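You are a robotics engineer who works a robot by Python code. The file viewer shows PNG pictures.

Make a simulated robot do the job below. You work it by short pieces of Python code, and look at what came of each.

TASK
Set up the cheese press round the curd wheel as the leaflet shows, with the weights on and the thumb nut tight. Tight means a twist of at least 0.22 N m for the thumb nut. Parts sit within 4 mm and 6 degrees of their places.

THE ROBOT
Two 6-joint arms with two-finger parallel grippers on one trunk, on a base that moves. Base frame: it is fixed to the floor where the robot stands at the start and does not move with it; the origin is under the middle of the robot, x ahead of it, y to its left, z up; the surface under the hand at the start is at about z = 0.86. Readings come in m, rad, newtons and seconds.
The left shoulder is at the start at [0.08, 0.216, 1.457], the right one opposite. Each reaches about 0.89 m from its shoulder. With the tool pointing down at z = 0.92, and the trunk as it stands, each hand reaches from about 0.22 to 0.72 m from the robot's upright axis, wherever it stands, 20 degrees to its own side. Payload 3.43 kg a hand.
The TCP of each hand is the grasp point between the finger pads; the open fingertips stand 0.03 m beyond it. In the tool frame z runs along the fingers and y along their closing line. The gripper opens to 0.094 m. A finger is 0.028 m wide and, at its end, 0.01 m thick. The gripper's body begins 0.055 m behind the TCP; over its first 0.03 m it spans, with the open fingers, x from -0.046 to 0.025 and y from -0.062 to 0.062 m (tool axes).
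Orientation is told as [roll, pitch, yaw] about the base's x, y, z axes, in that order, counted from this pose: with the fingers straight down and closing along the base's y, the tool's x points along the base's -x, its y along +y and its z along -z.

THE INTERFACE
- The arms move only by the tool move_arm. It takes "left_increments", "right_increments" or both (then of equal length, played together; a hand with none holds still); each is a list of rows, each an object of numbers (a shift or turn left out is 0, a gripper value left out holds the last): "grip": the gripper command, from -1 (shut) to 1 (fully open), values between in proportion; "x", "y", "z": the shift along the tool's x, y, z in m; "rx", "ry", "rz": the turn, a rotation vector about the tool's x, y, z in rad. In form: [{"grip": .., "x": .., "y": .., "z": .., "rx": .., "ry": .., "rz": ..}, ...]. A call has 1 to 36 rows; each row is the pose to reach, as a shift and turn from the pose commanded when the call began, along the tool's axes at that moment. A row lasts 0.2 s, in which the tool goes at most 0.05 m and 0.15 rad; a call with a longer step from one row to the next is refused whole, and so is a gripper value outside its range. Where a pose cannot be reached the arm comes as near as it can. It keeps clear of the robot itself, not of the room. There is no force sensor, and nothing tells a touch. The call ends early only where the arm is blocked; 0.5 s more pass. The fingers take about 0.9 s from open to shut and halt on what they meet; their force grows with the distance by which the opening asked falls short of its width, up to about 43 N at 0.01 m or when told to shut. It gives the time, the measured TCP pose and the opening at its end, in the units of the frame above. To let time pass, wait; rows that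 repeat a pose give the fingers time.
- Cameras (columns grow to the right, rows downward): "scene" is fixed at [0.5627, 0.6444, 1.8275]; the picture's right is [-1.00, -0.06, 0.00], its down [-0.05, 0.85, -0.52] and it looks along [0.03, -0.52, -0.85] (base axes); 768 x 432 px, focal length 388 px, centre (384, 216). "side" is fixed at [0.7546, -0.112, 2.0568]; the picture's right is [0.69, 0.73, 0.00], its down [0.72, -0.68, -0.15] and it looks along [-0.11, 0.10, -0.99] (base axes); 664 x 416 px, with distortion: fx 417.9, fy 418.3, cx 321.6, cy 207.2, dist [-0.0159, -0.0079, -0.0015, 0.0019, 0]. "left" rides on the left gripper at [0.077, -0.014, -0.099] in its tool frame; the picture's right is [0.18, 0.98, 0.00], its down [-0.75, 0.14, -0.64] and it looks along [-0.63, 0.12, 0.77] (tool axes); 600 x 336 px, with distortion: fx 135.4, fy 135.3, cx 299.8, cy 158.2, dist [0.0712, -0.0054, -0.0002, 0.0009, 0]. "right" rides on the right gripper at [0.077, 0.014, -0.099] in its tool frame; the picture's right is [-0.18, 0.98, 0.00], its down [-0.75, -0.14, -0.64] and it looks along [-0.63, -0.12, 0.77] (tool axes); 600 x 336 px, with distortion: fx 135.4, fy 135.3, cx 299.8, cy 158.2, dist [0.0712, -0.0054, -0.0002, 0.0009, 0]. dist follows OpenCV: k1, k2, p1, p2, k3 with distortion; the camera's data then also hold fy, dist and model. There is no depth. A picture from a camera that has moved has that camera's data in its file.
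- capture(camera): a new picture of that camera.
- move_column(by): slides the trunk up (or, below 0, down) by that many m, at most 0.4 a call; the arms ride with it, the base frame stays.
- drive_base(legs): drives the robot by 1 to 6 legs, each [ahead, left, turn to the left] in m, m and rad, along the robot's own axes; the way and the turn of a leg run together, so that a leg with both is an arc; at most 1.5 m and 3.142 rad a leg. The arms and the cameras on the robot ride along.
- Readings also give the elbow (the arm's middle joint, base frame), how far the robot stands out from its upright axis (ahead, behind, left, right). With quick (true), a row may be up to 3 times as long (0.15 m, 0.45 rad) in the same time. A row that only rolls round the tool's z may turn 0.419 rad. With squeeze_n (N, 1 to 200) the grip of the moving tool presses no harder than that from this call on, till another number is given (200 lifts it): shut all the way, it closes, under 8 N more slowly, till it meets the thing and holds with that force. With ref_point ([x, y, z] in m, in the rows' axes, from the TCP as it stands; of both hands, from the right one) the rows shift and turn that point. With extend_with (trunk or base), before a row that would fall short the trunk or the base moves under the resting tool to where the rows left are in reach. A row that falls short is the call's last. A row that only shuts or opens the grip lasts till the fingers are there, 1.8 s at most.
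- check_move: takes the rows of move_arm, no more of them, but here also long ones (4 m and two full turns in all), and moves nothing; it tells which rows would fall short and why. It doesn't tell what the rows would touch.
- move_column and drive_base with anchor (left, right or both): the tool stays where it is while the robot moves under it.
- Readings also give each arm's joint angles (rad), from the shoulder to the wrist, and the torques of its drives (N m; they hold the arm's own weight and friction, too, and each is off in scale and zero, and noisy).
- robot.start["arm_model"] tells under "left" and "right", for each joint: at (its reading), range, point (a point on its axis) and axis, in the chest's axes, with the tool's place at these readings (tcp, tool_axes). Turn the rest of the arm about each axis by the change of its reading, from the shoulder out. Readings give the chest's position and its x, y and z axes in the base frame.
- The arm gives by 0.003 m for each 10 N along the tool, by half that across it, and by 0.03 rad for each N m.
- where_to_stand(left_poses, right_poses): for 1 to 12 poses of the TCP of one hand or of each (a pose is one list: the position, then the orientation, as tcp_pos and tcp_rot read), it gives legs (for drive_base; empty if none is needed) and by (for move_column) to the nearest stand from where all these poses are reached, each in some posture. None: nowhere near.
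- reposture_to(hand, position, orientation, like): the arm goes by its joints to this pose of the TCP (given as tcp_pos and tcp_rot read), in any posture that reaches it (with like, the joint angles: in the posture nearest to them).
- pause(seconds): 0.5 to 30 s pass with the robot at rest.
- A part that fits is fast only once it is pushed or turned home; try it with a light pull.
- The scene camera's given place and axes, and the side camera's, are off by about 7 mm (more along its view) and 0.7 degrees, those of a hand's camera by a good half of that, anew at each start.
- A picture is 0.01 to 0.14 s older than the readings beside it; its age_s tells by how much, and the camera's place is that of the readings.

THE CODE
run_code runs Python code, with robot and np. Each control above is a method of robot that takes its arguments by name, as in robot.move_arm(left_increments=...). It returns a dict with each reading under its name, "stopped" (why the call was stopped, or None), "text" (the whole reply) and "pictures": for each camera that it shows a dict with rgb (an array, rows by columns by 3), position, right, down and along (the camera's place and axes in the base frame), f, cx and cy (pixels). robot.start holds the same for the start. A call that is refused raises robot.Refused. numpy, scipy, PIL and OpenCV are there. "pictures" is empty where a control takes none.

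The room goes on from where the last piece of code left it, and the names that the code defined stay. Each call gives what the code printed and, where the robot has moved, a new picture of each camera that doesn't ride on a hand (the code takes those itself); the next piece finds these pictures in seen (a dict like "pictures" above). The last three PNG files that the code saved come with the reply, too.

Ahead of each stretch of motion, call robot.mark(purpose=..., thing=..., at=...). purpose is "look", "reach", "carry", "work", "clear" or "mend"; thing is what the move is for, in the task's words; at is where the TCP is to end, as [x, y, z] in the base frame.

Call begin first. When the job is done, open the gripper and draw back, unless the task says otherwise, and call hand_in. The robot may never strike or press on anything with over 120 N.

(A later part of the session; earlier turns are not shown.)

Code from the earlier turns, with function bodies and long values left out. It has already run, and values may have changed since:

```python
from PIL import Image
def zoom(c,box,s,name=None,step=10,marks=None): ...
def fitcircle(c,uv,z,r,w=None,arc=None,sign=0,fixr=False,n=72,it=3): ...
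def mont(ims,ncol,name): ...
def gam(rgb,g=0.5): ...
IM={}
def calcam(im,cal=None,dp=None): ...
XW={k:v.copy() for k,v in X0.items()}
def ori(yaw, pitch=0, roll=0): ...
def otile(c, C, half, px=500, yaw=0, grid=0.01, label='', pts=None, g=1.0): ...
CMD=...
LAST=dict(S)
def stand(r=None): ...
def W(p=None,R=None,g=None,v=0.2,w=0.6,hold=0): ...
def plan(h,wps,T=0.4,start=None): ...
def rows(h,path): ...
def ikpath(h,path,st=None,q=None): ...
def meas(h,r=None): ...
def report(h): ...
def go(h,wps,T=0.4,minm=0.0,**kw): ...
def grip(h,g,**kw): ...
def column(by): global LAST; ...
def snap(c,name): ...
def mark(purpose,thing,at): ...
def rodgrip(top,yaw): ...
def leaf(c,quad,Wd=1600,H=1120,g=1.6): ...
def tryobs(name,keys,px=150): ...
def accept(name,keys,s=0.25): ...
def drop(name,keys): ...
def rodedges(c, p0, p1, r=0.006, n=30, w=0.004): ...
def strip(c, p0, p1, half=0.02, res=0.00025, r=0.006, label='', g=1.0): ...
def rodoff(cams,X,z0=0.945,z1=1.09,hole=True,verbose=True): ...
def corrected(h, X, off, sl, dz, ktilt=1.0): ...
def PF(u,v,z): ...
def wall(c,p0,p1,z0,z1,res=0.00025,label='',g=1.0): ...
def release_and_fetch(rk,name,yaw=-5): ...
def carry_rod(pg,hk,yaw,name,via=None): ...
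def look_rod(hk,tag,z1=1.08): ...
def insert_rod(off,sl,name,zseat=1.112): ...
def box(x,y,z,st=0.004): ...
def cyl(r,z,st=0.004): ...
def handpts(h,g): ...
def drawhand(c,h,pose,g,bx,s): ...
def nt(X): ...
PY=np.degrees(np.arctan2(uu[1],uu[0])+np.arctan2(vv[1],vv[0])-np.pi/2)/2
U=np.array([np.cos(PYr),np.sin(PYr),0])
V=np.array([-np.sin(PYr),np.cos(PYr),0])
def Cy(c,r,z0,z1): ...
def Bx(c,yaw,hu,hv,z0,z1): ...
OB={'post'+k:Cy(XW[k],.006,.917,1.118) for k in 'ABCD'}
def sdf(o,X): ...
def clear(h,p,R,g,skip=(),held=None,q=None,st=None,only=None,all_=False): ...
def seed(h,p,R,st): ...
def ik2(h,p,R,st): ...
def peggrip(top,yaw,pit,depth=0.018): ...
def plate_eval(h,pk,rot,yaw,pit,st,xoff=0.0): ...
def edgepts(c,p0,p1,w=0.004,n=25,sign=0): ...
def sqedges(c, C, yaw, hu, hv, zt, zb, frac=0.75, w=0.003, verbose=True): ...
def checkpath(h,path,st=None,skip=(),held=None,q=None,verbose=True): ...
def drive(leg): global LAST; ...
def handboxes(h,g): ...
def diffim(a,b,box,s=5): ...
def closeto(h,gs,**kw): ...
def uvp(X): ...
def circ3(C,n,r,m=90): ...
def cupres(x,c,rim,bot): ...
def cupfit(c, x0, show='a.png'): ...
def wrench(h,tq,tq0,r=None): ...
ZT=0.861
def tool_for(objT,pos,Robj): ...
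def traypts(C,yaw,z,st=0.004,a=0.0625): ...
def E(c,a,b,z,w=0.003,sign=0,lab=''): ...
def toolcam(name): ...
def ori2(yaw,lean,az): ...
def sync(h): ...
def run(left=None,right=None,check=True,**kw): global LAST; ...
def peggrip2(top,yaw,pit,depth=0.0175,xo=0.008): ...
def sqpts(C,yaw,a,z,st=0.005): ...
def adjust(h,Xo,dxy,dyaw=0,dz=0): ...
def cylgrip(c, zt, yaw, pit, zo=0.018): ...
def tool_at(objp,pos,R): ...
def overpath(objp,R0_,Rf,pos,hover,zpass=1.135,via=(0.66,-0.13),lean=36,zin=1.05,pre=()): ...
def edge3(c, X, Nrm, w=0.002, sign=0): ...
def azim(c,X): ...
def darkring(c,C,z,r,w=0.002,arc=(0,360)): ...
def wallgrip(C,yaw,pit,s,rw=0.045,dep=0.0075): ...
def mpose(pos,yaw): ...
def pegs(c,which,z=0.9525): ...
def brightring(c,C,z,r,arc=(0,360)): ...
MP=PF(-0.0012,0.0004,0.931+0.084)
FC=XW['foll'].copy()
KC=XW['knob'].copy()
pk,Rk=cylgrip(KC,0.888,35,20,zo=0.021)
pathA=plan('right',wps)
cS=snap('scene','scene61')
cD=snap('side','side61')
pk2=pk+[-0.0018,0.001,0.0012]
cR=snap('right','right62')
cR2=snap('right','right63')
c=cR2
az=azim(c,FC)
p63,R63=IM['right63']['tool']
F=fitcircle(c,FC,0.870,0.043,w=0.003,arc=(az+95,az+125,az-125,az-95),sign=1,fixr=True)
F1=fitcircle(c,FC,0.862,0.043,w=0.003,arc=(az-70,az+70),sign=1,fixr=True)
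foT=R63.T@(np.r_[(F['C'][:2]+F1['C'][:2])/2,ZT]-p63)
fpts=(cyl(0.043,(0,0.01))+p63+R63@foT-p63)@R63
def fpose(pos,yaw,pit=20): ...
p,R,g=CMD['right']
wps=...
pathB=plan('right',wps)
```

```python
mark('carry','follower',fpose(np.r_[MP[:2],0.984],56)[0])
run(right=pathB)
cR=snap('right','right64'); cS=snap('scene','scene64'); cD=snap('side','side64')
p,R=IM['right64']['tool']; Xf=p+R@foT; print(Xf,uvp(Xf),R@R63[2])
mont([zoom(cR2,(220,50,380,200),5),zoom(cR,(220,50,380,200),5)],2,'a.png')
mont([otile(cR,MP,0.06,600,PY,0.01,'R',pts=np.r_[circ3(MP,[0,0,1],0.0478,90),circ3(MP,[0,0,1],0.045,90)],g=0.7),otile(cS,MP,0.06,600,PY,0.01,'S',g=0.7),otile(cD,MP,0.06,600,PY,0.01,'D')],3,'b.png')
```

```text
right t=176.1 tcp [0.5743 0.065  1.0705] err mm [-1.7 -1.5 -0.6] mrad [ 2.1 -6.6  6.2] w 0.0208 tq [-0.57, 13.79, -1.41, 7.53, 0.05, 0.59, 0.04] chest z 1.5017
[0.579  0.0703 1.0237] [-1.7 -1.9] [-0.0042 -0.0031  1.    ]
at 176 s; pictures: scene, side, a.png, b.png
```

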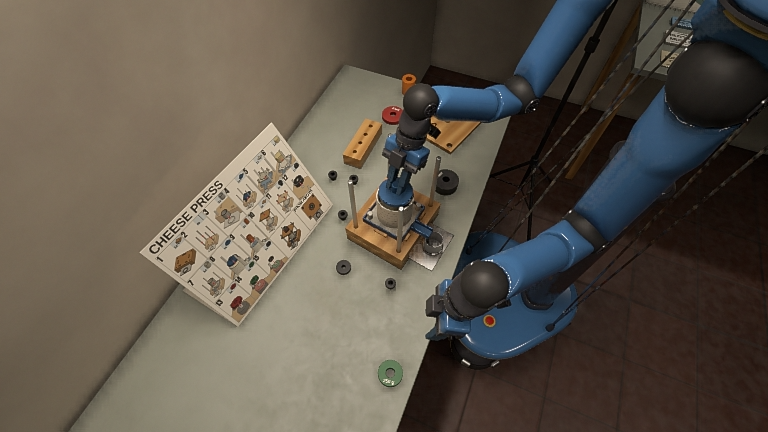

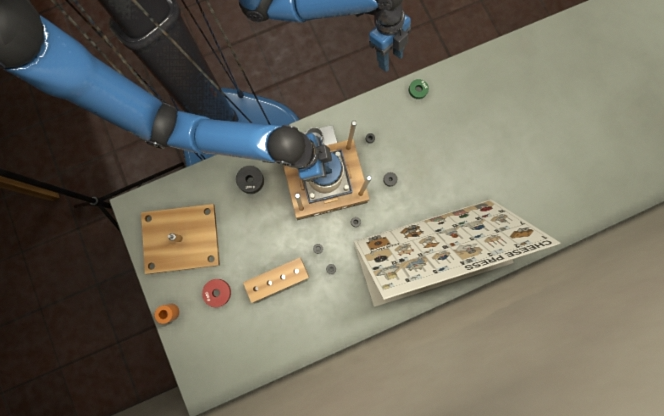

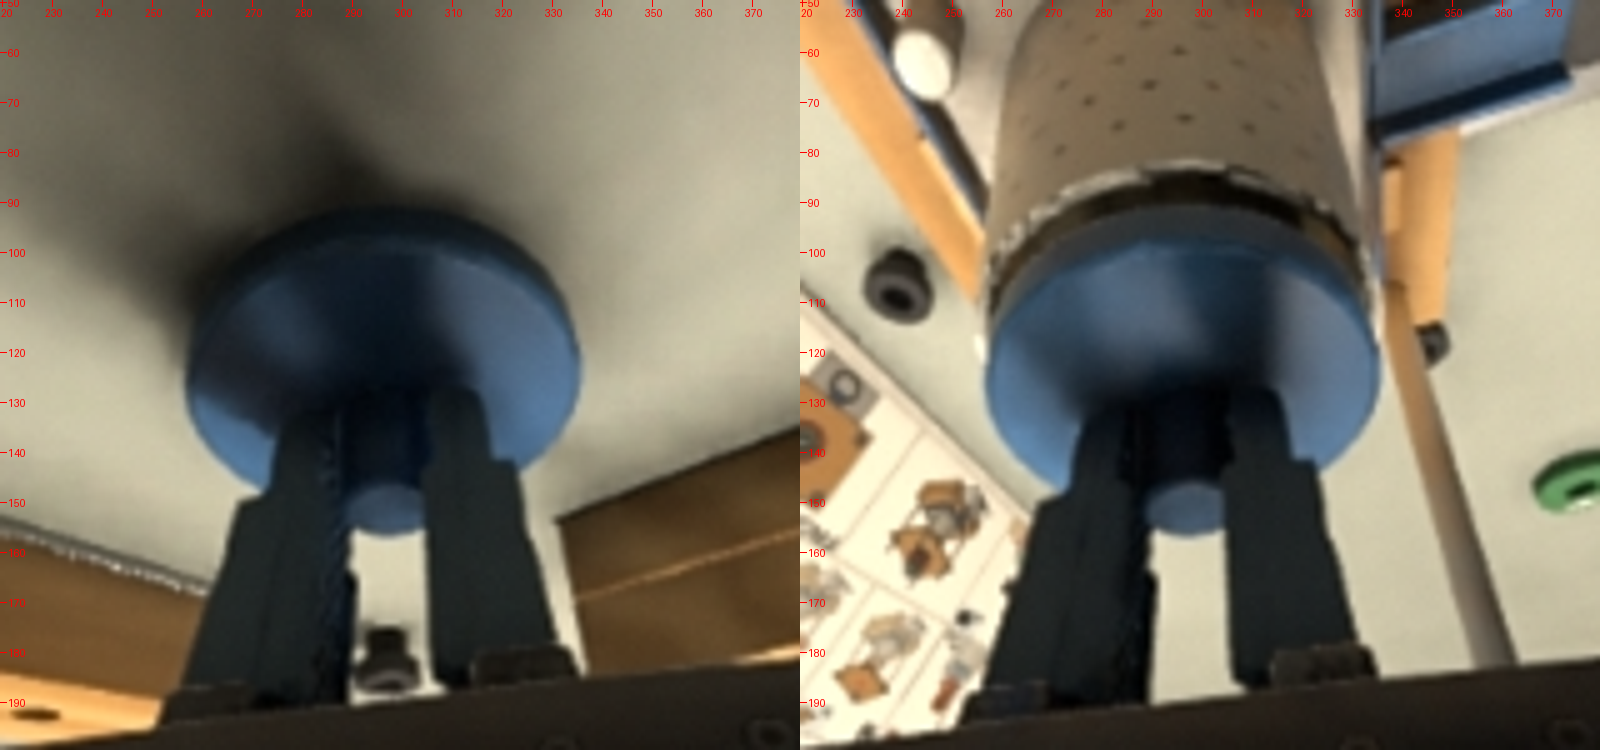

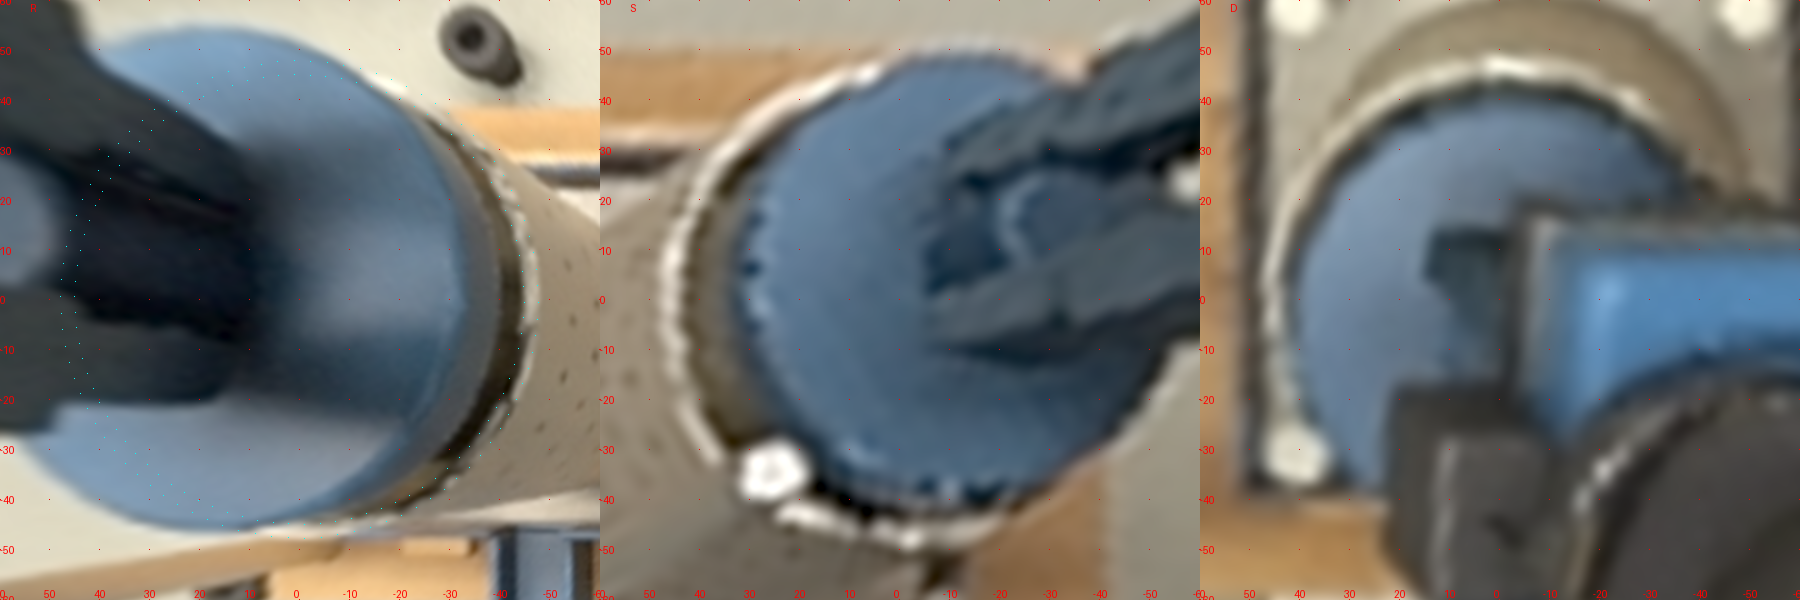

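```python
az=azim(cR,MP)
for z in (1.014,1.015,1.016):
    print('R rim',z,uvp(brightring(cR,MP,z,0.0463,(az-75,az+75))))
print('R foll',uvp(Xf))
az=azim(cS,MP); print('S rim',uvp(brightring(cS,MP,1.015,0.0463,(az-100,az-5,az+30,az+70))))
F=fitcircle(cS,Xf,Xf[2]+0.001,0.043,w=0.003,arc=(az-70,az-10),fixr=True); print('S foot',uvp(F['C']),F['rms'])
F=fitcircle(cS,Xf,Xf[2]+0.009,0.043,w=0.003,arc=(az-145,az-100,az+100,az+135),fixr=True,sign=1); print('S sides',uvp(F['C']),F['rms'])
print('D rim',uvp(brightring(cD,MP,1.015,0.0463,(-60,80))))
F=fitcircle(cD,Xf,Xf[2]+0.0095,0.042,w=0.003,arc=(-60,80),fixr=True,sign=-1); print('D top',uvp(F['C']),F['rms'])
```

```text
R rim 1.014 [-2.  -0.3]
R rim 1.015 [-2.  -0.9]
R rim 1.016 [-2.  -1.4]
R foll [-1.7 -1.9]
S rim [-2.   0.5]
S foot [-3.5 -2.3] 0.0004933675427938496
S sides [-1.8 -2.7] 0.000109081169762347
D rim [-0.3 -0.1]
D top [ 0.1 -3.9] 0.0004667053353978219
at 176 s; pictures: none, as the robot has not moved
```

```python
p,R,g=CMD['right']; tq0=LAST['right_joint torques']
d=-0.0002*U+0.0024*V
go('right',[W(p+d+[0,0,-0.004],v=0.02),W(p+d+[0,0,-0.013],v=0.02)],T=0.2)
print(wrench('right',LAST['right_joint torques'],tq0))
cR=snap('right','right65'); cS=snap('scene','scene65'); cD=snap('side','side65')
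p,R=IM['right65']['tool']; Xf=p+R@foT; print(Xf,uvp(Xf),R@R63[2])
mont([zoom(cR,(235,60,360,170),6),otile(cS,MP,0.06,600,PY,0.01,'S',g=0.7),otile(cD,MP,0.06,600,PY,0.01,'D')],3,'b.png')
```

```text
right t=177.4 tcp [0.5759 0.0682 1.0563] err mm [-1.1 -0.5 -1.8] mrad [ 2.  -6.7  6.8] w 0.0208 tq [-0.06, 13.77, -1.32, 7.46, 0.17, 0.46, -0.01] chest z 1.5017
(array([-0.8302,  1.1808, -0.1963]), array([-0.2241, -0.3179, -0.1976]))
[0.5805 0.0737 1.0091] [-2.1  1.7] [-0.004  -0.0031  1.    ]
at 177 s; pictures: scene, side
```

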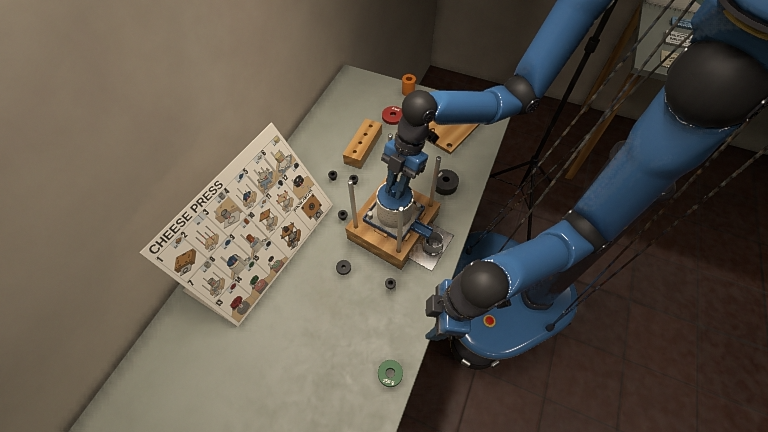

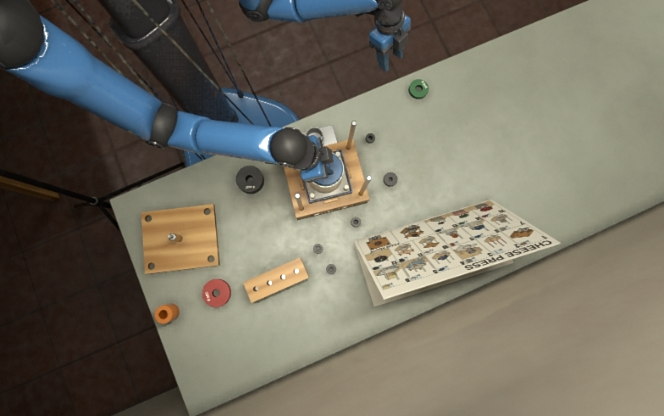

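```python
p,R,g=CMD['right']
d=0.0004*U-0.0005*V
go('right',[W(p+d+[0,0,-0.018],v=0.04),W(p+d+[0,0,-0.027],v=0.02)],T=0.2)
print(wrench('right',LAST['right_joint torques'],tq0))
cR=snap('right','right66'); cS=snap('scene','scene66'); cD=snap('side','side66')
p,R=IM['right66']['tool']; Xf=p+R@foT; print(Xf,uvp(Xf),R@R63[2])
mont([zoom(cR,(235,60,360,170),5),otile(cS,MP,0.06,550,PY,0.01,'S',g=0.7),otile(cD,MP,0.06,550,PY,0.01,'D')],3,'b.png')
```

```text
right t=178.8 tcp [0.5755 0.0678 1.0334] err mm [-1.6 -0.3  2.3] mrad [ 0.6 -4.6  7.2] w 0.0208 tq [-0.72, 11.55, -1.38, 5.24, 0.1, 0.41, 0.06] chest z 1.5036
(array([-1.6858, -1.4061,  6.2747]), array([-0.0404, -0.2534, -0.0642]))
[0.5803 0.0732 0.9862] [-2.   1.2] [-0.0021 -0.0016  1.    ]
at 179 s; pictures: scene, side, b.png
```

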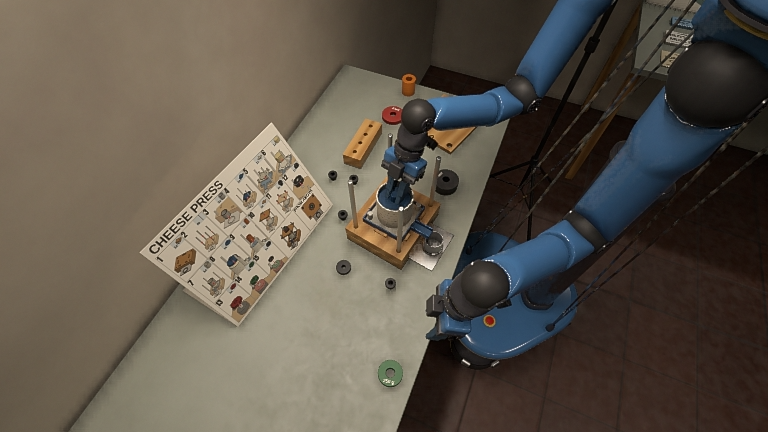

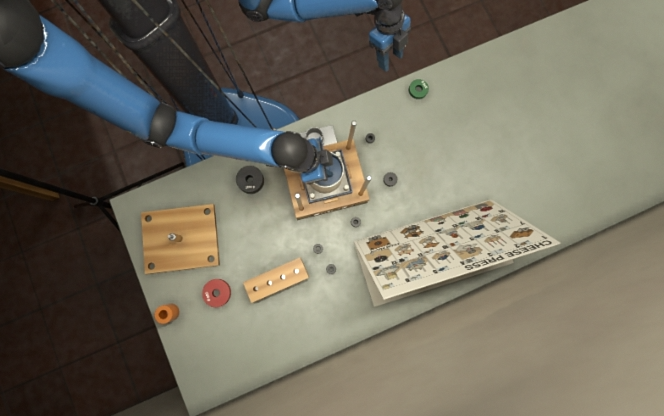

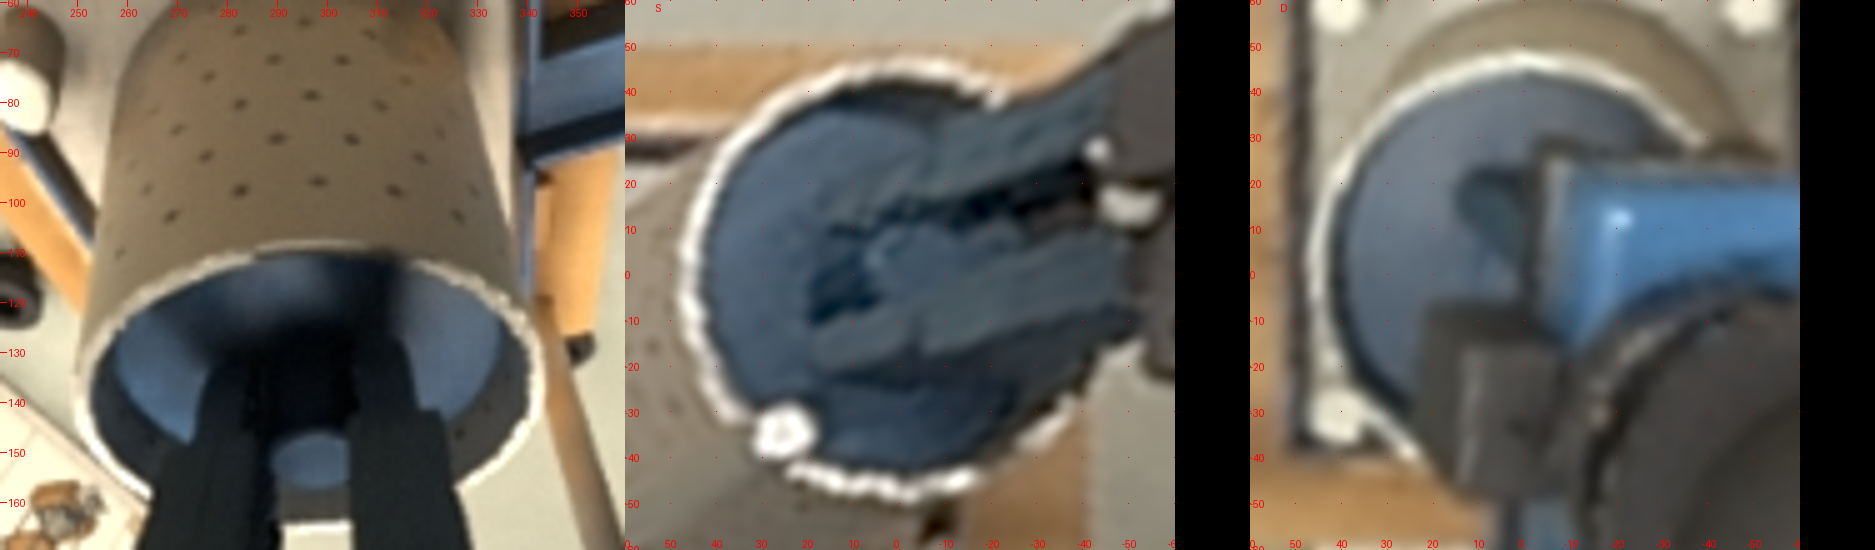

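```python
OB['foll']=Cy(MP,0.043,0.985,0.996); OB['knob']=Cy(MP,0.0105,0.996,1.021)
PC=XW['orange'].copy()
pk,Rk=cylgrip(PC,0.900,0,20,zo=0.018)
p,R,g=CMD['right']
wps=[W(p+[0,0,0.07],ori(56,22),0.034,v=0.15),W(PF(0,-0.17,1.11),ori(50,22),0.04,v=0.2),W(pk+[-0.015,0.02,0.10],Rk,0.07,v=0.25),W(pk+[0,0,0.045],v=0.12)]
pathA=plan('right',wps,start=[p,R,0.034]); ms,qs,w=checkpath('right',pathA,skip=('mould','foll','knob'))
assert ms.min()>0.03 and min(v[0] for v in w.values())>0.008
mark('clear','follower',p+[0,0,0.07])
grip('right',0.034)
mark('reach','pusher',pk)
run(right=plan('right',wps))
cR=snap('right','right67'); cS=snap('scene','scene67'); cD=snap('side','side67')
Image.fromarray(gam(cR['rgb'],0.8)).resize((1200,672),Image.BICUBIC).save('a.png')
print('D rim',uvp(brightring(cD,MP,MP[2],0.0463)),'S rim',uvp(brightring(cS,MP,MP[2],0.0463,(-150,70))))
mont([otile(cR,np.r_[PC[:2],z],0.035,450,0,0.01,'R %.3f'%z,pts=np.r_[circ3(PC,[0,0,1],0.023,90),circ3(PC,[0,0,1],0.0116,30)],g=0.7) for z in (ZT,PC[2])]+[otile(c,np.r_[MP[:2],1.0205],0.06,450,PY,0.01) for c in (cS,cD)],4,'b.png')
```

```text
right 20 rows; ik margin 0.14 at 7; orange 16@19 postC 20@4 postB 23@0 curd 23@0 p2 67@0 p3 68@0 table 69@19
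right t=179.6 tcp [0.5768 0.0683 1.0307] err mm [-0.3  0.2 -0.3] mrad [ 1.5 -3.8  8.1] w 0.0339 tq [-0.08, 13.17, -1.23, 7.59, 0.22, 0.45, -0.06] chest z 1.5024
right t=184.4 tcp [ 0.5514 -0.5013  0.9623] err mm [ 2.2 -0.8  0.4] mrad [ 2.9 -4.  -1.6] w 0.0698 tq [-0.09, 12.59, -1.94, 8.0, 0.31, 0.37, -0.03] chest z 1.5025
D rim [-1.  -0.2] S rim [-1.7  0.3]
at 184 s; pictures: scene, side, a.png, b.png
```

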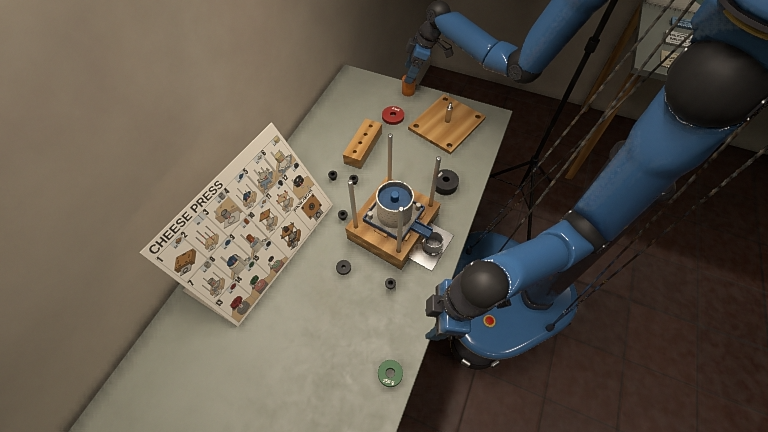

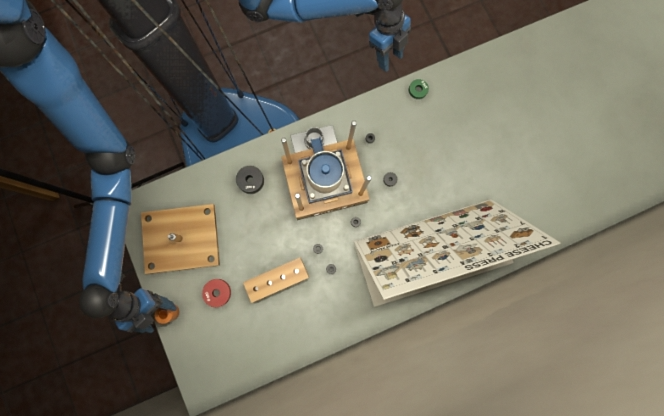

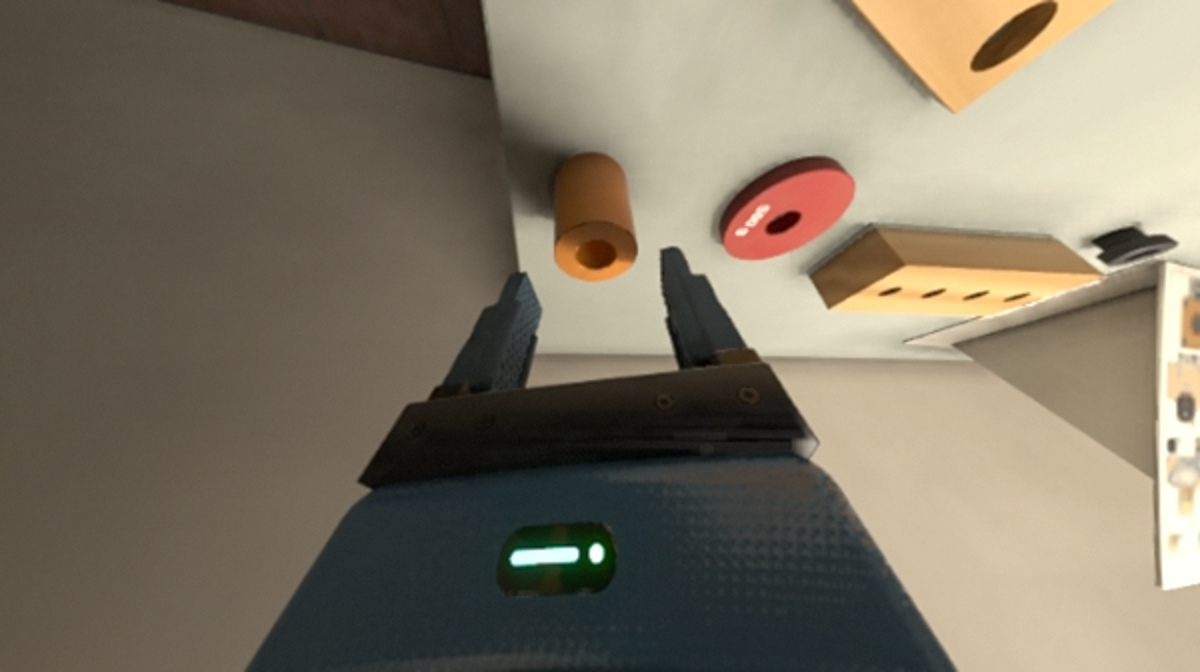

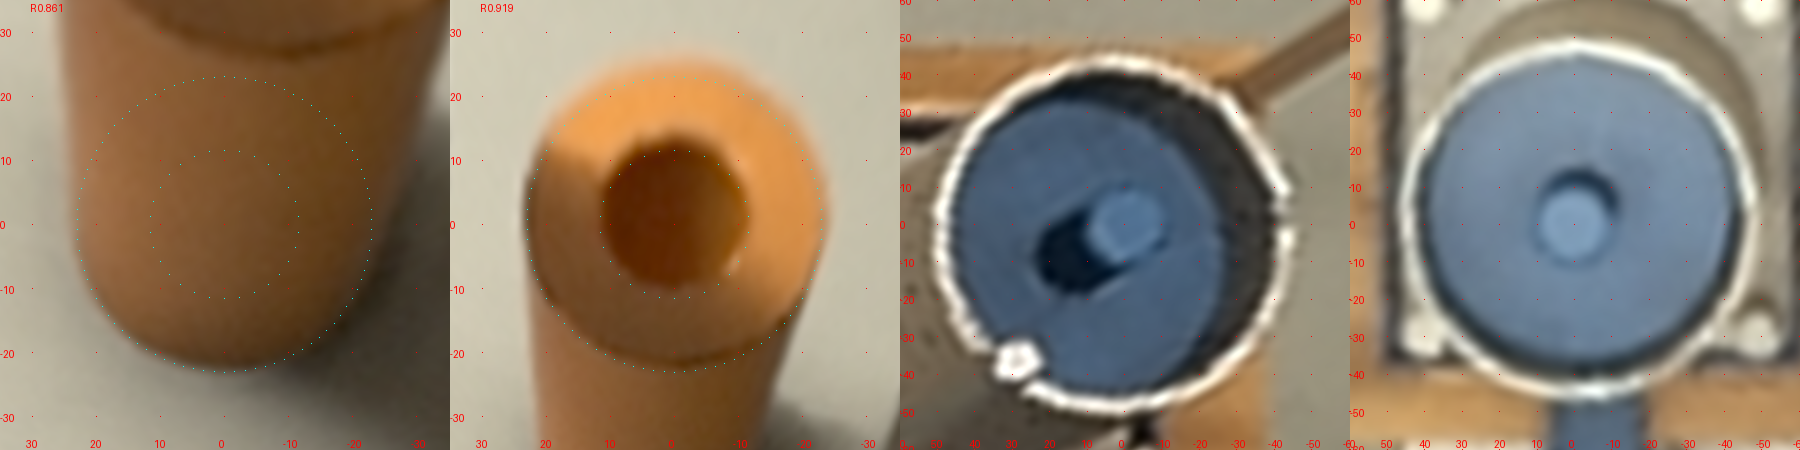

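```python
for z in (0.920,0.921,0.922):
    F=fitcircle(cR,PC,z,0.023,w=0.003); Fh=fitcircle(cR,PC,z,0.0116,w=0.003); print(z,F['C'],F['r'],Fh['C'],Fh['r'])
pk2=pk+[-0.0015,0.0007,0.001]
go('right',[W(pk2,g=0.06,v=0.08)],T=0.3)
cR=snap('right','right68')
closeto('right',[0.052,0.047,0.038],squeeze_n=30)
cR2=snap('right','right69')
mont([zoom(cR,(220,60,380,200),5),zoom(cR2,(220,60,380,200),5)],2,'a.png')
c=cR2; az=azim(c,PC)
F1=fitcircle(c,PC,ZT,0.023,w=0.003,arc=(az-70,az+70),sign=1); print('foot',F1['C'],F1['r'],F1['rms'])
for z in (0.920,0.921,0.922):
    F=fitcircle(c,PC,z,0.023,w=0.003,arc=(az-60,az+60,az+140,az+220)); Fh=fitcircle(c,PC,z,0.0116,w=0.003); print(z,F['C'],F['r'],Fh['C'],Fh['r'])
```

```text
0.92 [ 0.5553 -0.5002  0.92  ] 0.02355764489183923 [ 0.5559 -0.5001  0.92  ] 0.011548478808279222
0.921 [ 0.5542 -0.5001  0.921 ] 0.023339277073593095 [ 0.5548 -0.4999  0.921 ] 0.011441853933952768
0.922 [ 0.5532 -0.4999  0.922 ] 0.023120952162302005 [ 0.5538 -0.4998  0.922 ] 0.011335075495261583
right t=185.7 tcp [ 0.5506 -0.4998  0.9169] err mm [ 2.9 -0.  -1. ] mrad [ 2.5 -4.4 -0.6] w 0.0608 tq [-0.66, 12.91, -1.7, 7.51, 0.29, 0.32, 0.02] chest z 1.5025
right t=186.9 tcp [ 0.5503 -0.4999  0.9173] err mm [ 2.7 -0.2 -0.6] mrad [ 3.3 -4.1 -0.6] w 0.0479 tq [0.19, 12.11, -1.83, 7.35, 0.32, 0.27, -0.06] chest z 1.5025
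foot [ 0.5566 -0.5015  0.861 ] 0.024807692580043898 8.744995544437452e-05
0.92 [ 0.5549 -0.4998  0.92  ] 0.023421665760693277 [ 0.5549 -0.5004  0.92  ] 0.011454581106916216
0.921 [ 0.5531 -0.4996  0.921 ] 0.023057106828099982 [ 0.5531 -0.5001  0.921 ] 0.0112727936047813
0.922 [ 0.5512 -0.4993  0.922 ] 0.022683183901347354 [ 0.5513 -0.4998  0.922 ] 0.011089564009262386
at 187 s; pictures: scene, side, a.png
```

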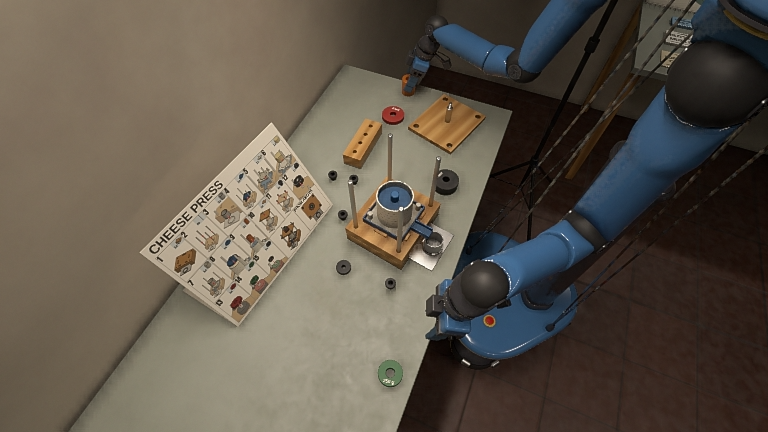

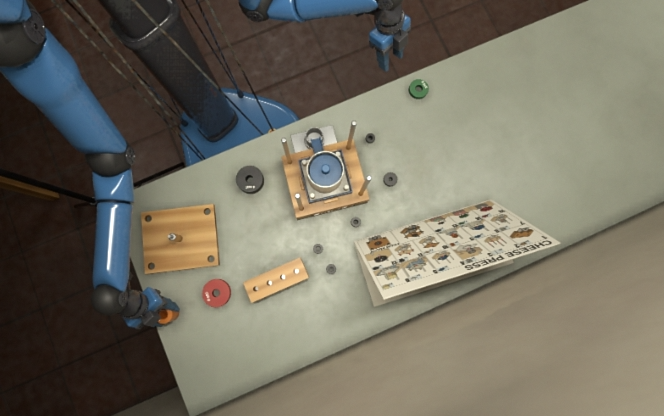

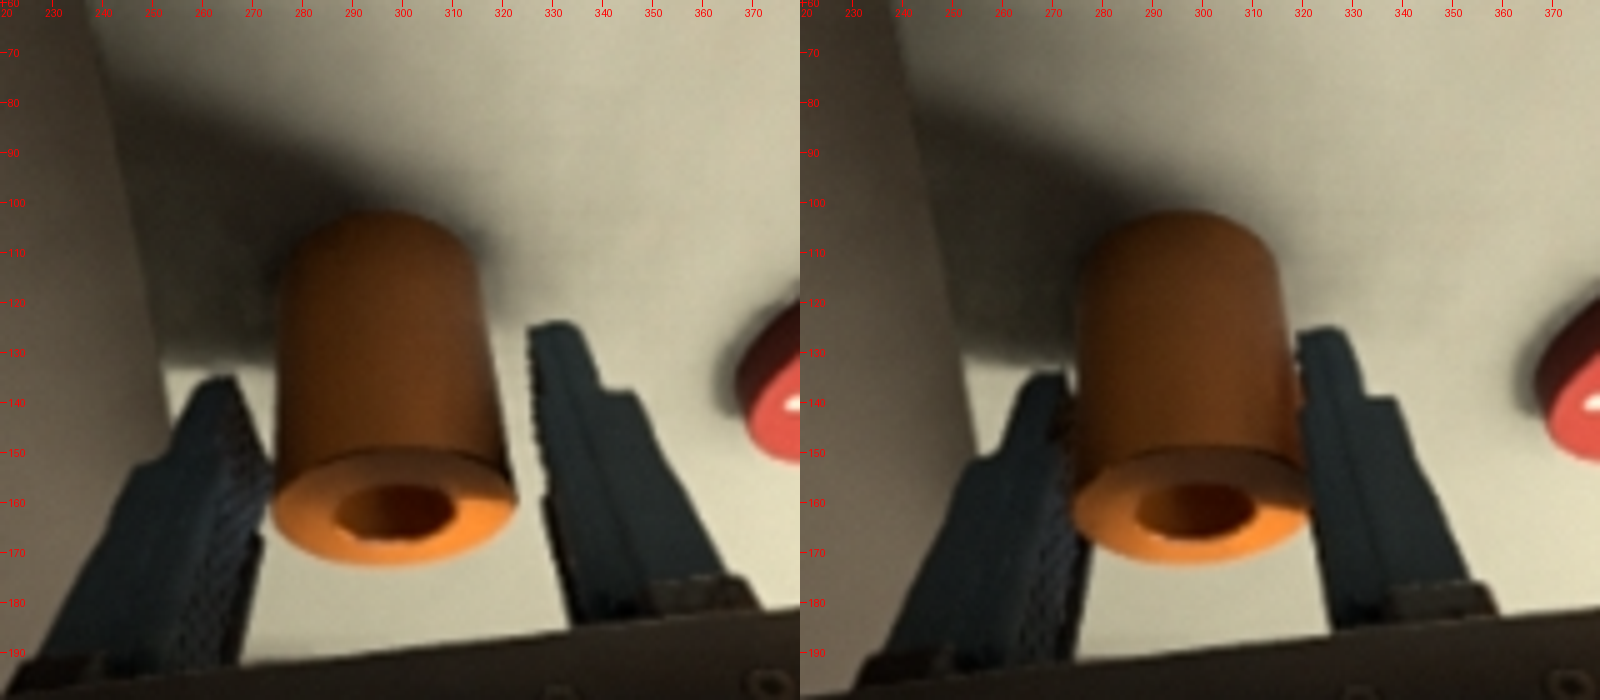

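```python
p69,R69=IM['right69']['tool']
F1=fitcircle(c,PC,ZT,0.0239,w=0.003,arc=(az-70,az+70),sign=1,fixr=True); F=fitcircle(c,PC,0.9193,0.0239,w=0.003,arc=(az-60,az+60,az+140,az+220),fixr=True); print(F1['C'],F['C'])
puT=R69.T@(np.r_[(F['C'][:2]+F1['C'][:2])/2,ZT]-p69); print(puT)
ppts=(cyl(0.024,(0,0.058))+R69@puT)@R69
def ppose(pos,yaw,pit=20): 
    R=ori(yaw,pit); return tool_at(puT,pos,R),R
p,R,g=CMD['right']
tgt=np.r_[MP[:2],1.028]+0.0015*V
wps=[W(p+[0,0,0.05],v=0.12),W(*ppose(PF(0.0,-0.19,1.05),52,22),v=0.24),W(*ppose(PF(0,-0.13,1.052),58,22),v=0.16),W(*ppose(PF(0,-0.03,1.05),58,22),v=0.14),W(*ppose(tgt+[0,0,0.012],56),v=0.08),W(*ppose(tgt,56),v=0.05)]
pathB=plan('right',wps); ms,qs,w=checkpath('right',pathB,skip=('orange',),held=ppts)
assert ms.min()>0.03 and min(v[0] for v in w.values())>0.005
mark('carry','pusher',ppose(np.r_[MP[:2],0.996],56)[0])
run(right=pathB)
cR=snap('right','right70'); cS=snap('scene','scene70'); cD=snap('side','side70')
p,R=IM['right70']['tool']; Xf=p+R@puT; print(Xf,uvp(Xf),R@R69[2])
mont([zoom(cR2,(220,50,380,200),5),zoom(cR,(220,50,380,200),5)],2,'a.png')
mont([strip(c,np.r_[MP[:2],1.09],np.r_[MP[:2],0.98],0.05,0.0002,0.0105,g=0.6) for c in (cR,cS)]+[otile(cD,MP,0.06,550,PY,0.01,'D')],3,'b.png')
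```

```text
[ 0.5556 -0.5012  0.861 ] [ 0.556  -0.5005  0.9193]
[ 0.014  -0.0006  0.0547]
right 23 rows; ik margin 0.12 at 13; held-table 8@0 held-mould 13@22 held-knob 14@22 postC 21@16 postB 24@15 table 31@0 knob 31@22
right t=192.0 tcp [0.5767 0.0692 1.0835] err mm [-1.1  0.1 -0.7] mrad [-1.5 -3.9  5.4] w 0.048 tq [0.36, 14.12, -1.77, 7.34, 0.18, 0.62, -0.11] chest z 1.5025
[0.5803 0.0733 1.0275] [-2.1  1.3] [-0.0047  0.006   1.    ]
at 192 s; pictures: scene, side, a.png, b.png
```

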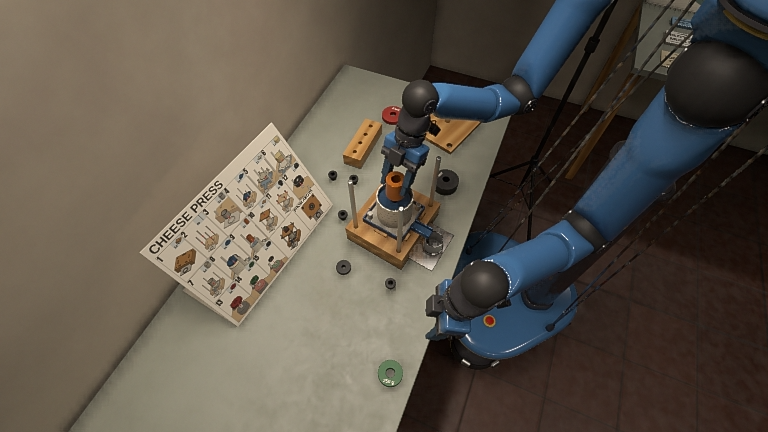

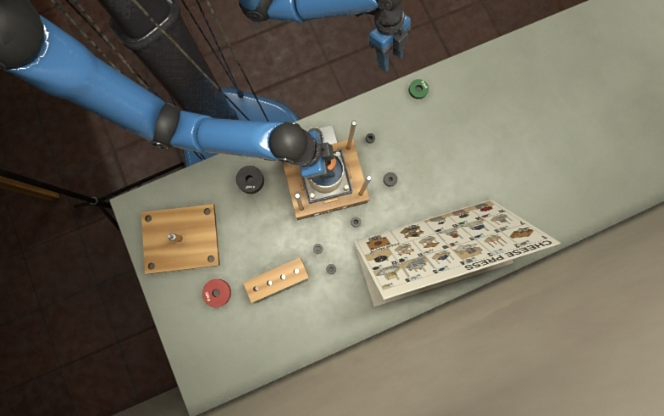

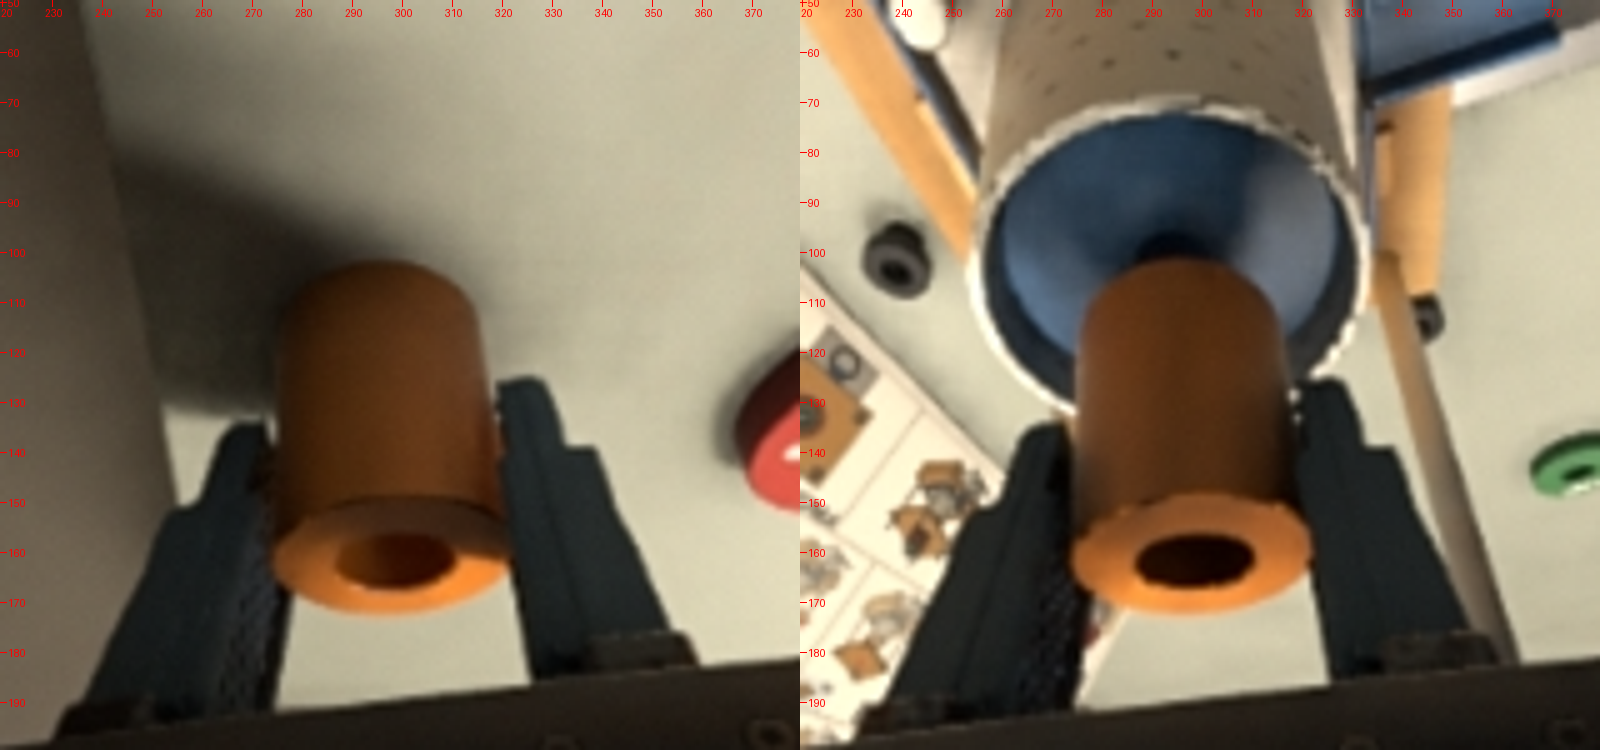

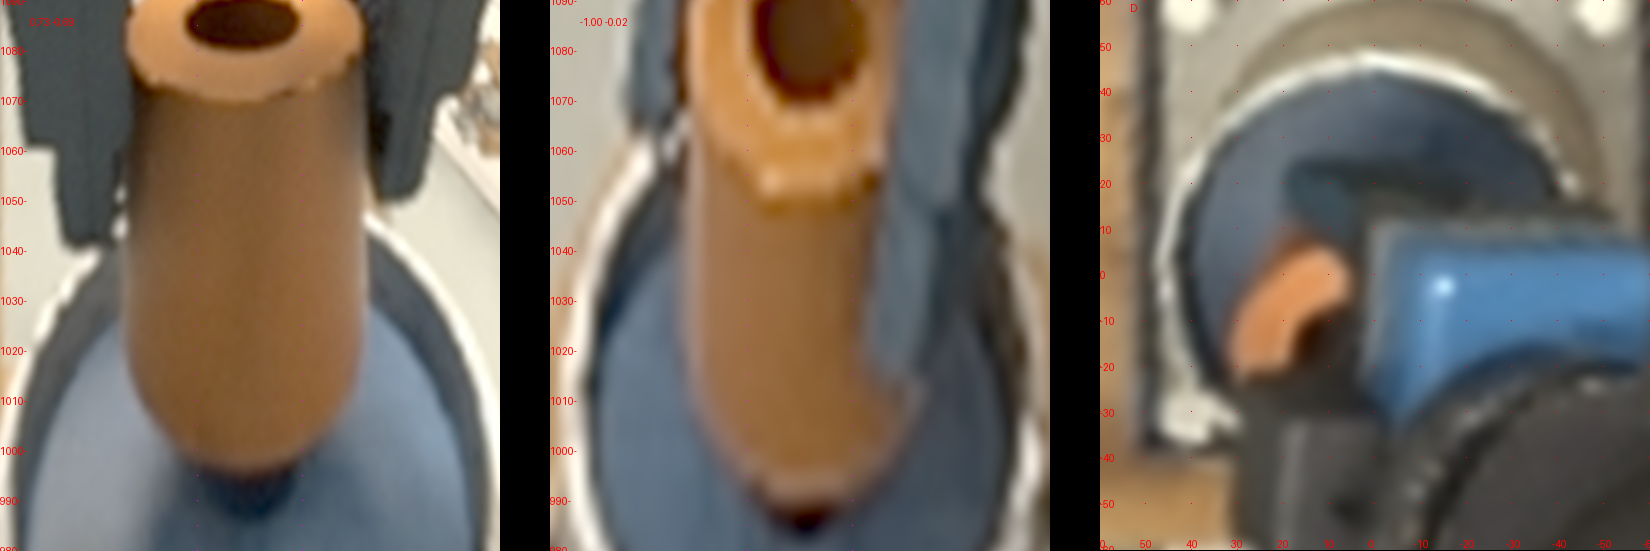

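```python
c67S=calcam(IM['scene67']); c67D=calcam(IM['side67'])
for c,nm in ((c67S,'S'),(c67D,'D')):
    F=fitcircle(c,MP,1.0208,0.0095,w=0.003,sign=-1); print(nm,'knob top',uvp(F['C']),F['r'],F['rms'])
az=azim(cR,MP)
print('R rim',uvp(brightring(cR,MP,1.015,0.0463,(az-140,az+140))))
for z in (0.9945,0.9955):
    F=fitcircle(cR,MP,z,0.043,w=0.003,arc=(az+85,az+135,az-135,az-85),sign=-1); print('R foll',z,uvp(F['C']),F['r'],F['rms'])
F=fitcircle(cR,MP,0.996,0.0105,w=0.003,arc=(az-50,az+50),sign=1,fixr=True); print('R knob foot',uvp(F['C']),F['rms'])
F=fitcircle(cR,Xf,Xf[2],0.0239,w=0.003,arc=(az-80,az-35,az+35,az+80),fixr=True); print('R push foot',uvp(F['C']),F['rms'])
az=azim(cS,MP)
F=fitcircle(cS,Xf,Xf[2]+0.0583,0.0116,w=0.003,sign=1); print('S push hole',uvp(F['C']),F['r'],F['rms'])
F=fitcircle(cS,Xf,Xf[2],0.0239,w=0.003,arc=(az-80,az+50),fixr=True); print('S push foot',uvp(F['C']),F['rms'])
F=fitcircle(cD,Xf,Xf[2]+0.0583,0.0239,w=0.003,arc=(0,60),fixr=True); print('D push top',uvp(F['C']),F['rms'])
```

```text
S knob top [-2.   0.5] 0.009652491318883629 0.00048104311069759736
D knob top [-0.4  0.5] 0.008823760929323759 0.00018954094238624129
R rim [-0.9  0.9]
R foll 0.9945 [-0.2  4.3] 0.04265956510069647 0.00014866776398430454
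R foll 0.9955 [-0.4  3.5] 0.04238409123349888 0.00014742559642542258
R knob foot [-1.1  3.2] 0.00024822025453857376
R push foot [-2.1  1.6] 0.0001649061877671172
S push hole [-3.2  0.6] 0.011923400859296128 0.0002107046381578286
S push foot [-3.1  1.3] 0.0002708141833829402
D push top [-3.5  1.3] 0.00021608125231256312
at 192 s; pictures: none, as the robot has not moved
```

```python
p,R,g=CMD['right']; tq0=LAST['right_joint torques']
d=0.0013*U-0.0002*V
go('right',[W(p+d+[0,0,-0.003],v=0.02),W(p+d+[0,0,-0.012],v=0.02)],T=0.2)
print(wrench('right',LAST['right_joint torques'],tq0))
pm,Rm=meas('right'); Xf=pm+Rm@puT; print(Xf,uvp(Xf))
if pm[2]-CMD['right'][0][2]<0.0008:
    p,R,g=CMD['right']
    go('right',[W(p+[0,0,-0.012],v=0.04),W(p+[0,0,-0.0205],v=0.02)],T=0.2)
    print(wrench('right',LAST['right_joint torques'],tq0))
cR=snap('right','right71'); cS=snap('scene','scene71'); cD=snap('side','side71')
p,R=IM['right71']['tool']; Xf=p+R@puT; print(Xf,uvp(Xf),R@R69[2])
mont([zoom(cR,(220,50,380,200),5),strip(cS,np.r_[MP[:2],1.09],np.r_[MP[:2],0.98],0.05,0.0002,0.024,g=0.6)],2,'a.png')
```

```text
right t=193.3 tcp [0.5777 0.0683 1.0718] err mm [-1.  -0.1 -0.3] mrad [-0.8 -4.1  6.5] w 0.048 tq [-0.11, 14.54, -1.96, 6.91, 0.22, 0.49, -0.03] chest z 1.5025
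(array([-1.49  , -2.3533,  0.0881]), array([ 0.4674, -0.4371,  0.0492]))
[0.5815 0.0725 1.0157] [-0.6  1.2]
right t=194.5 tcp [0.5775 0.0683 1.055 ] err mm [-1.2 -0.   3.4] mrad [ 0.7 -3.3  6.3] w 0.048 tq [-0.03, 11.15, -1.59, 5.61, 0.05, 0.27, -0.08] chest z 1.5029
(array([2.0913, 0.1608, 5.0228]), array([-0.029 ,  0.3738,  0.1397]))
[0.5811 0.072  0.9989] [-0.7  0.6] [-0.0041  0.0036  1.    ]
at 195 s; pictures: scene, side, a.png
```

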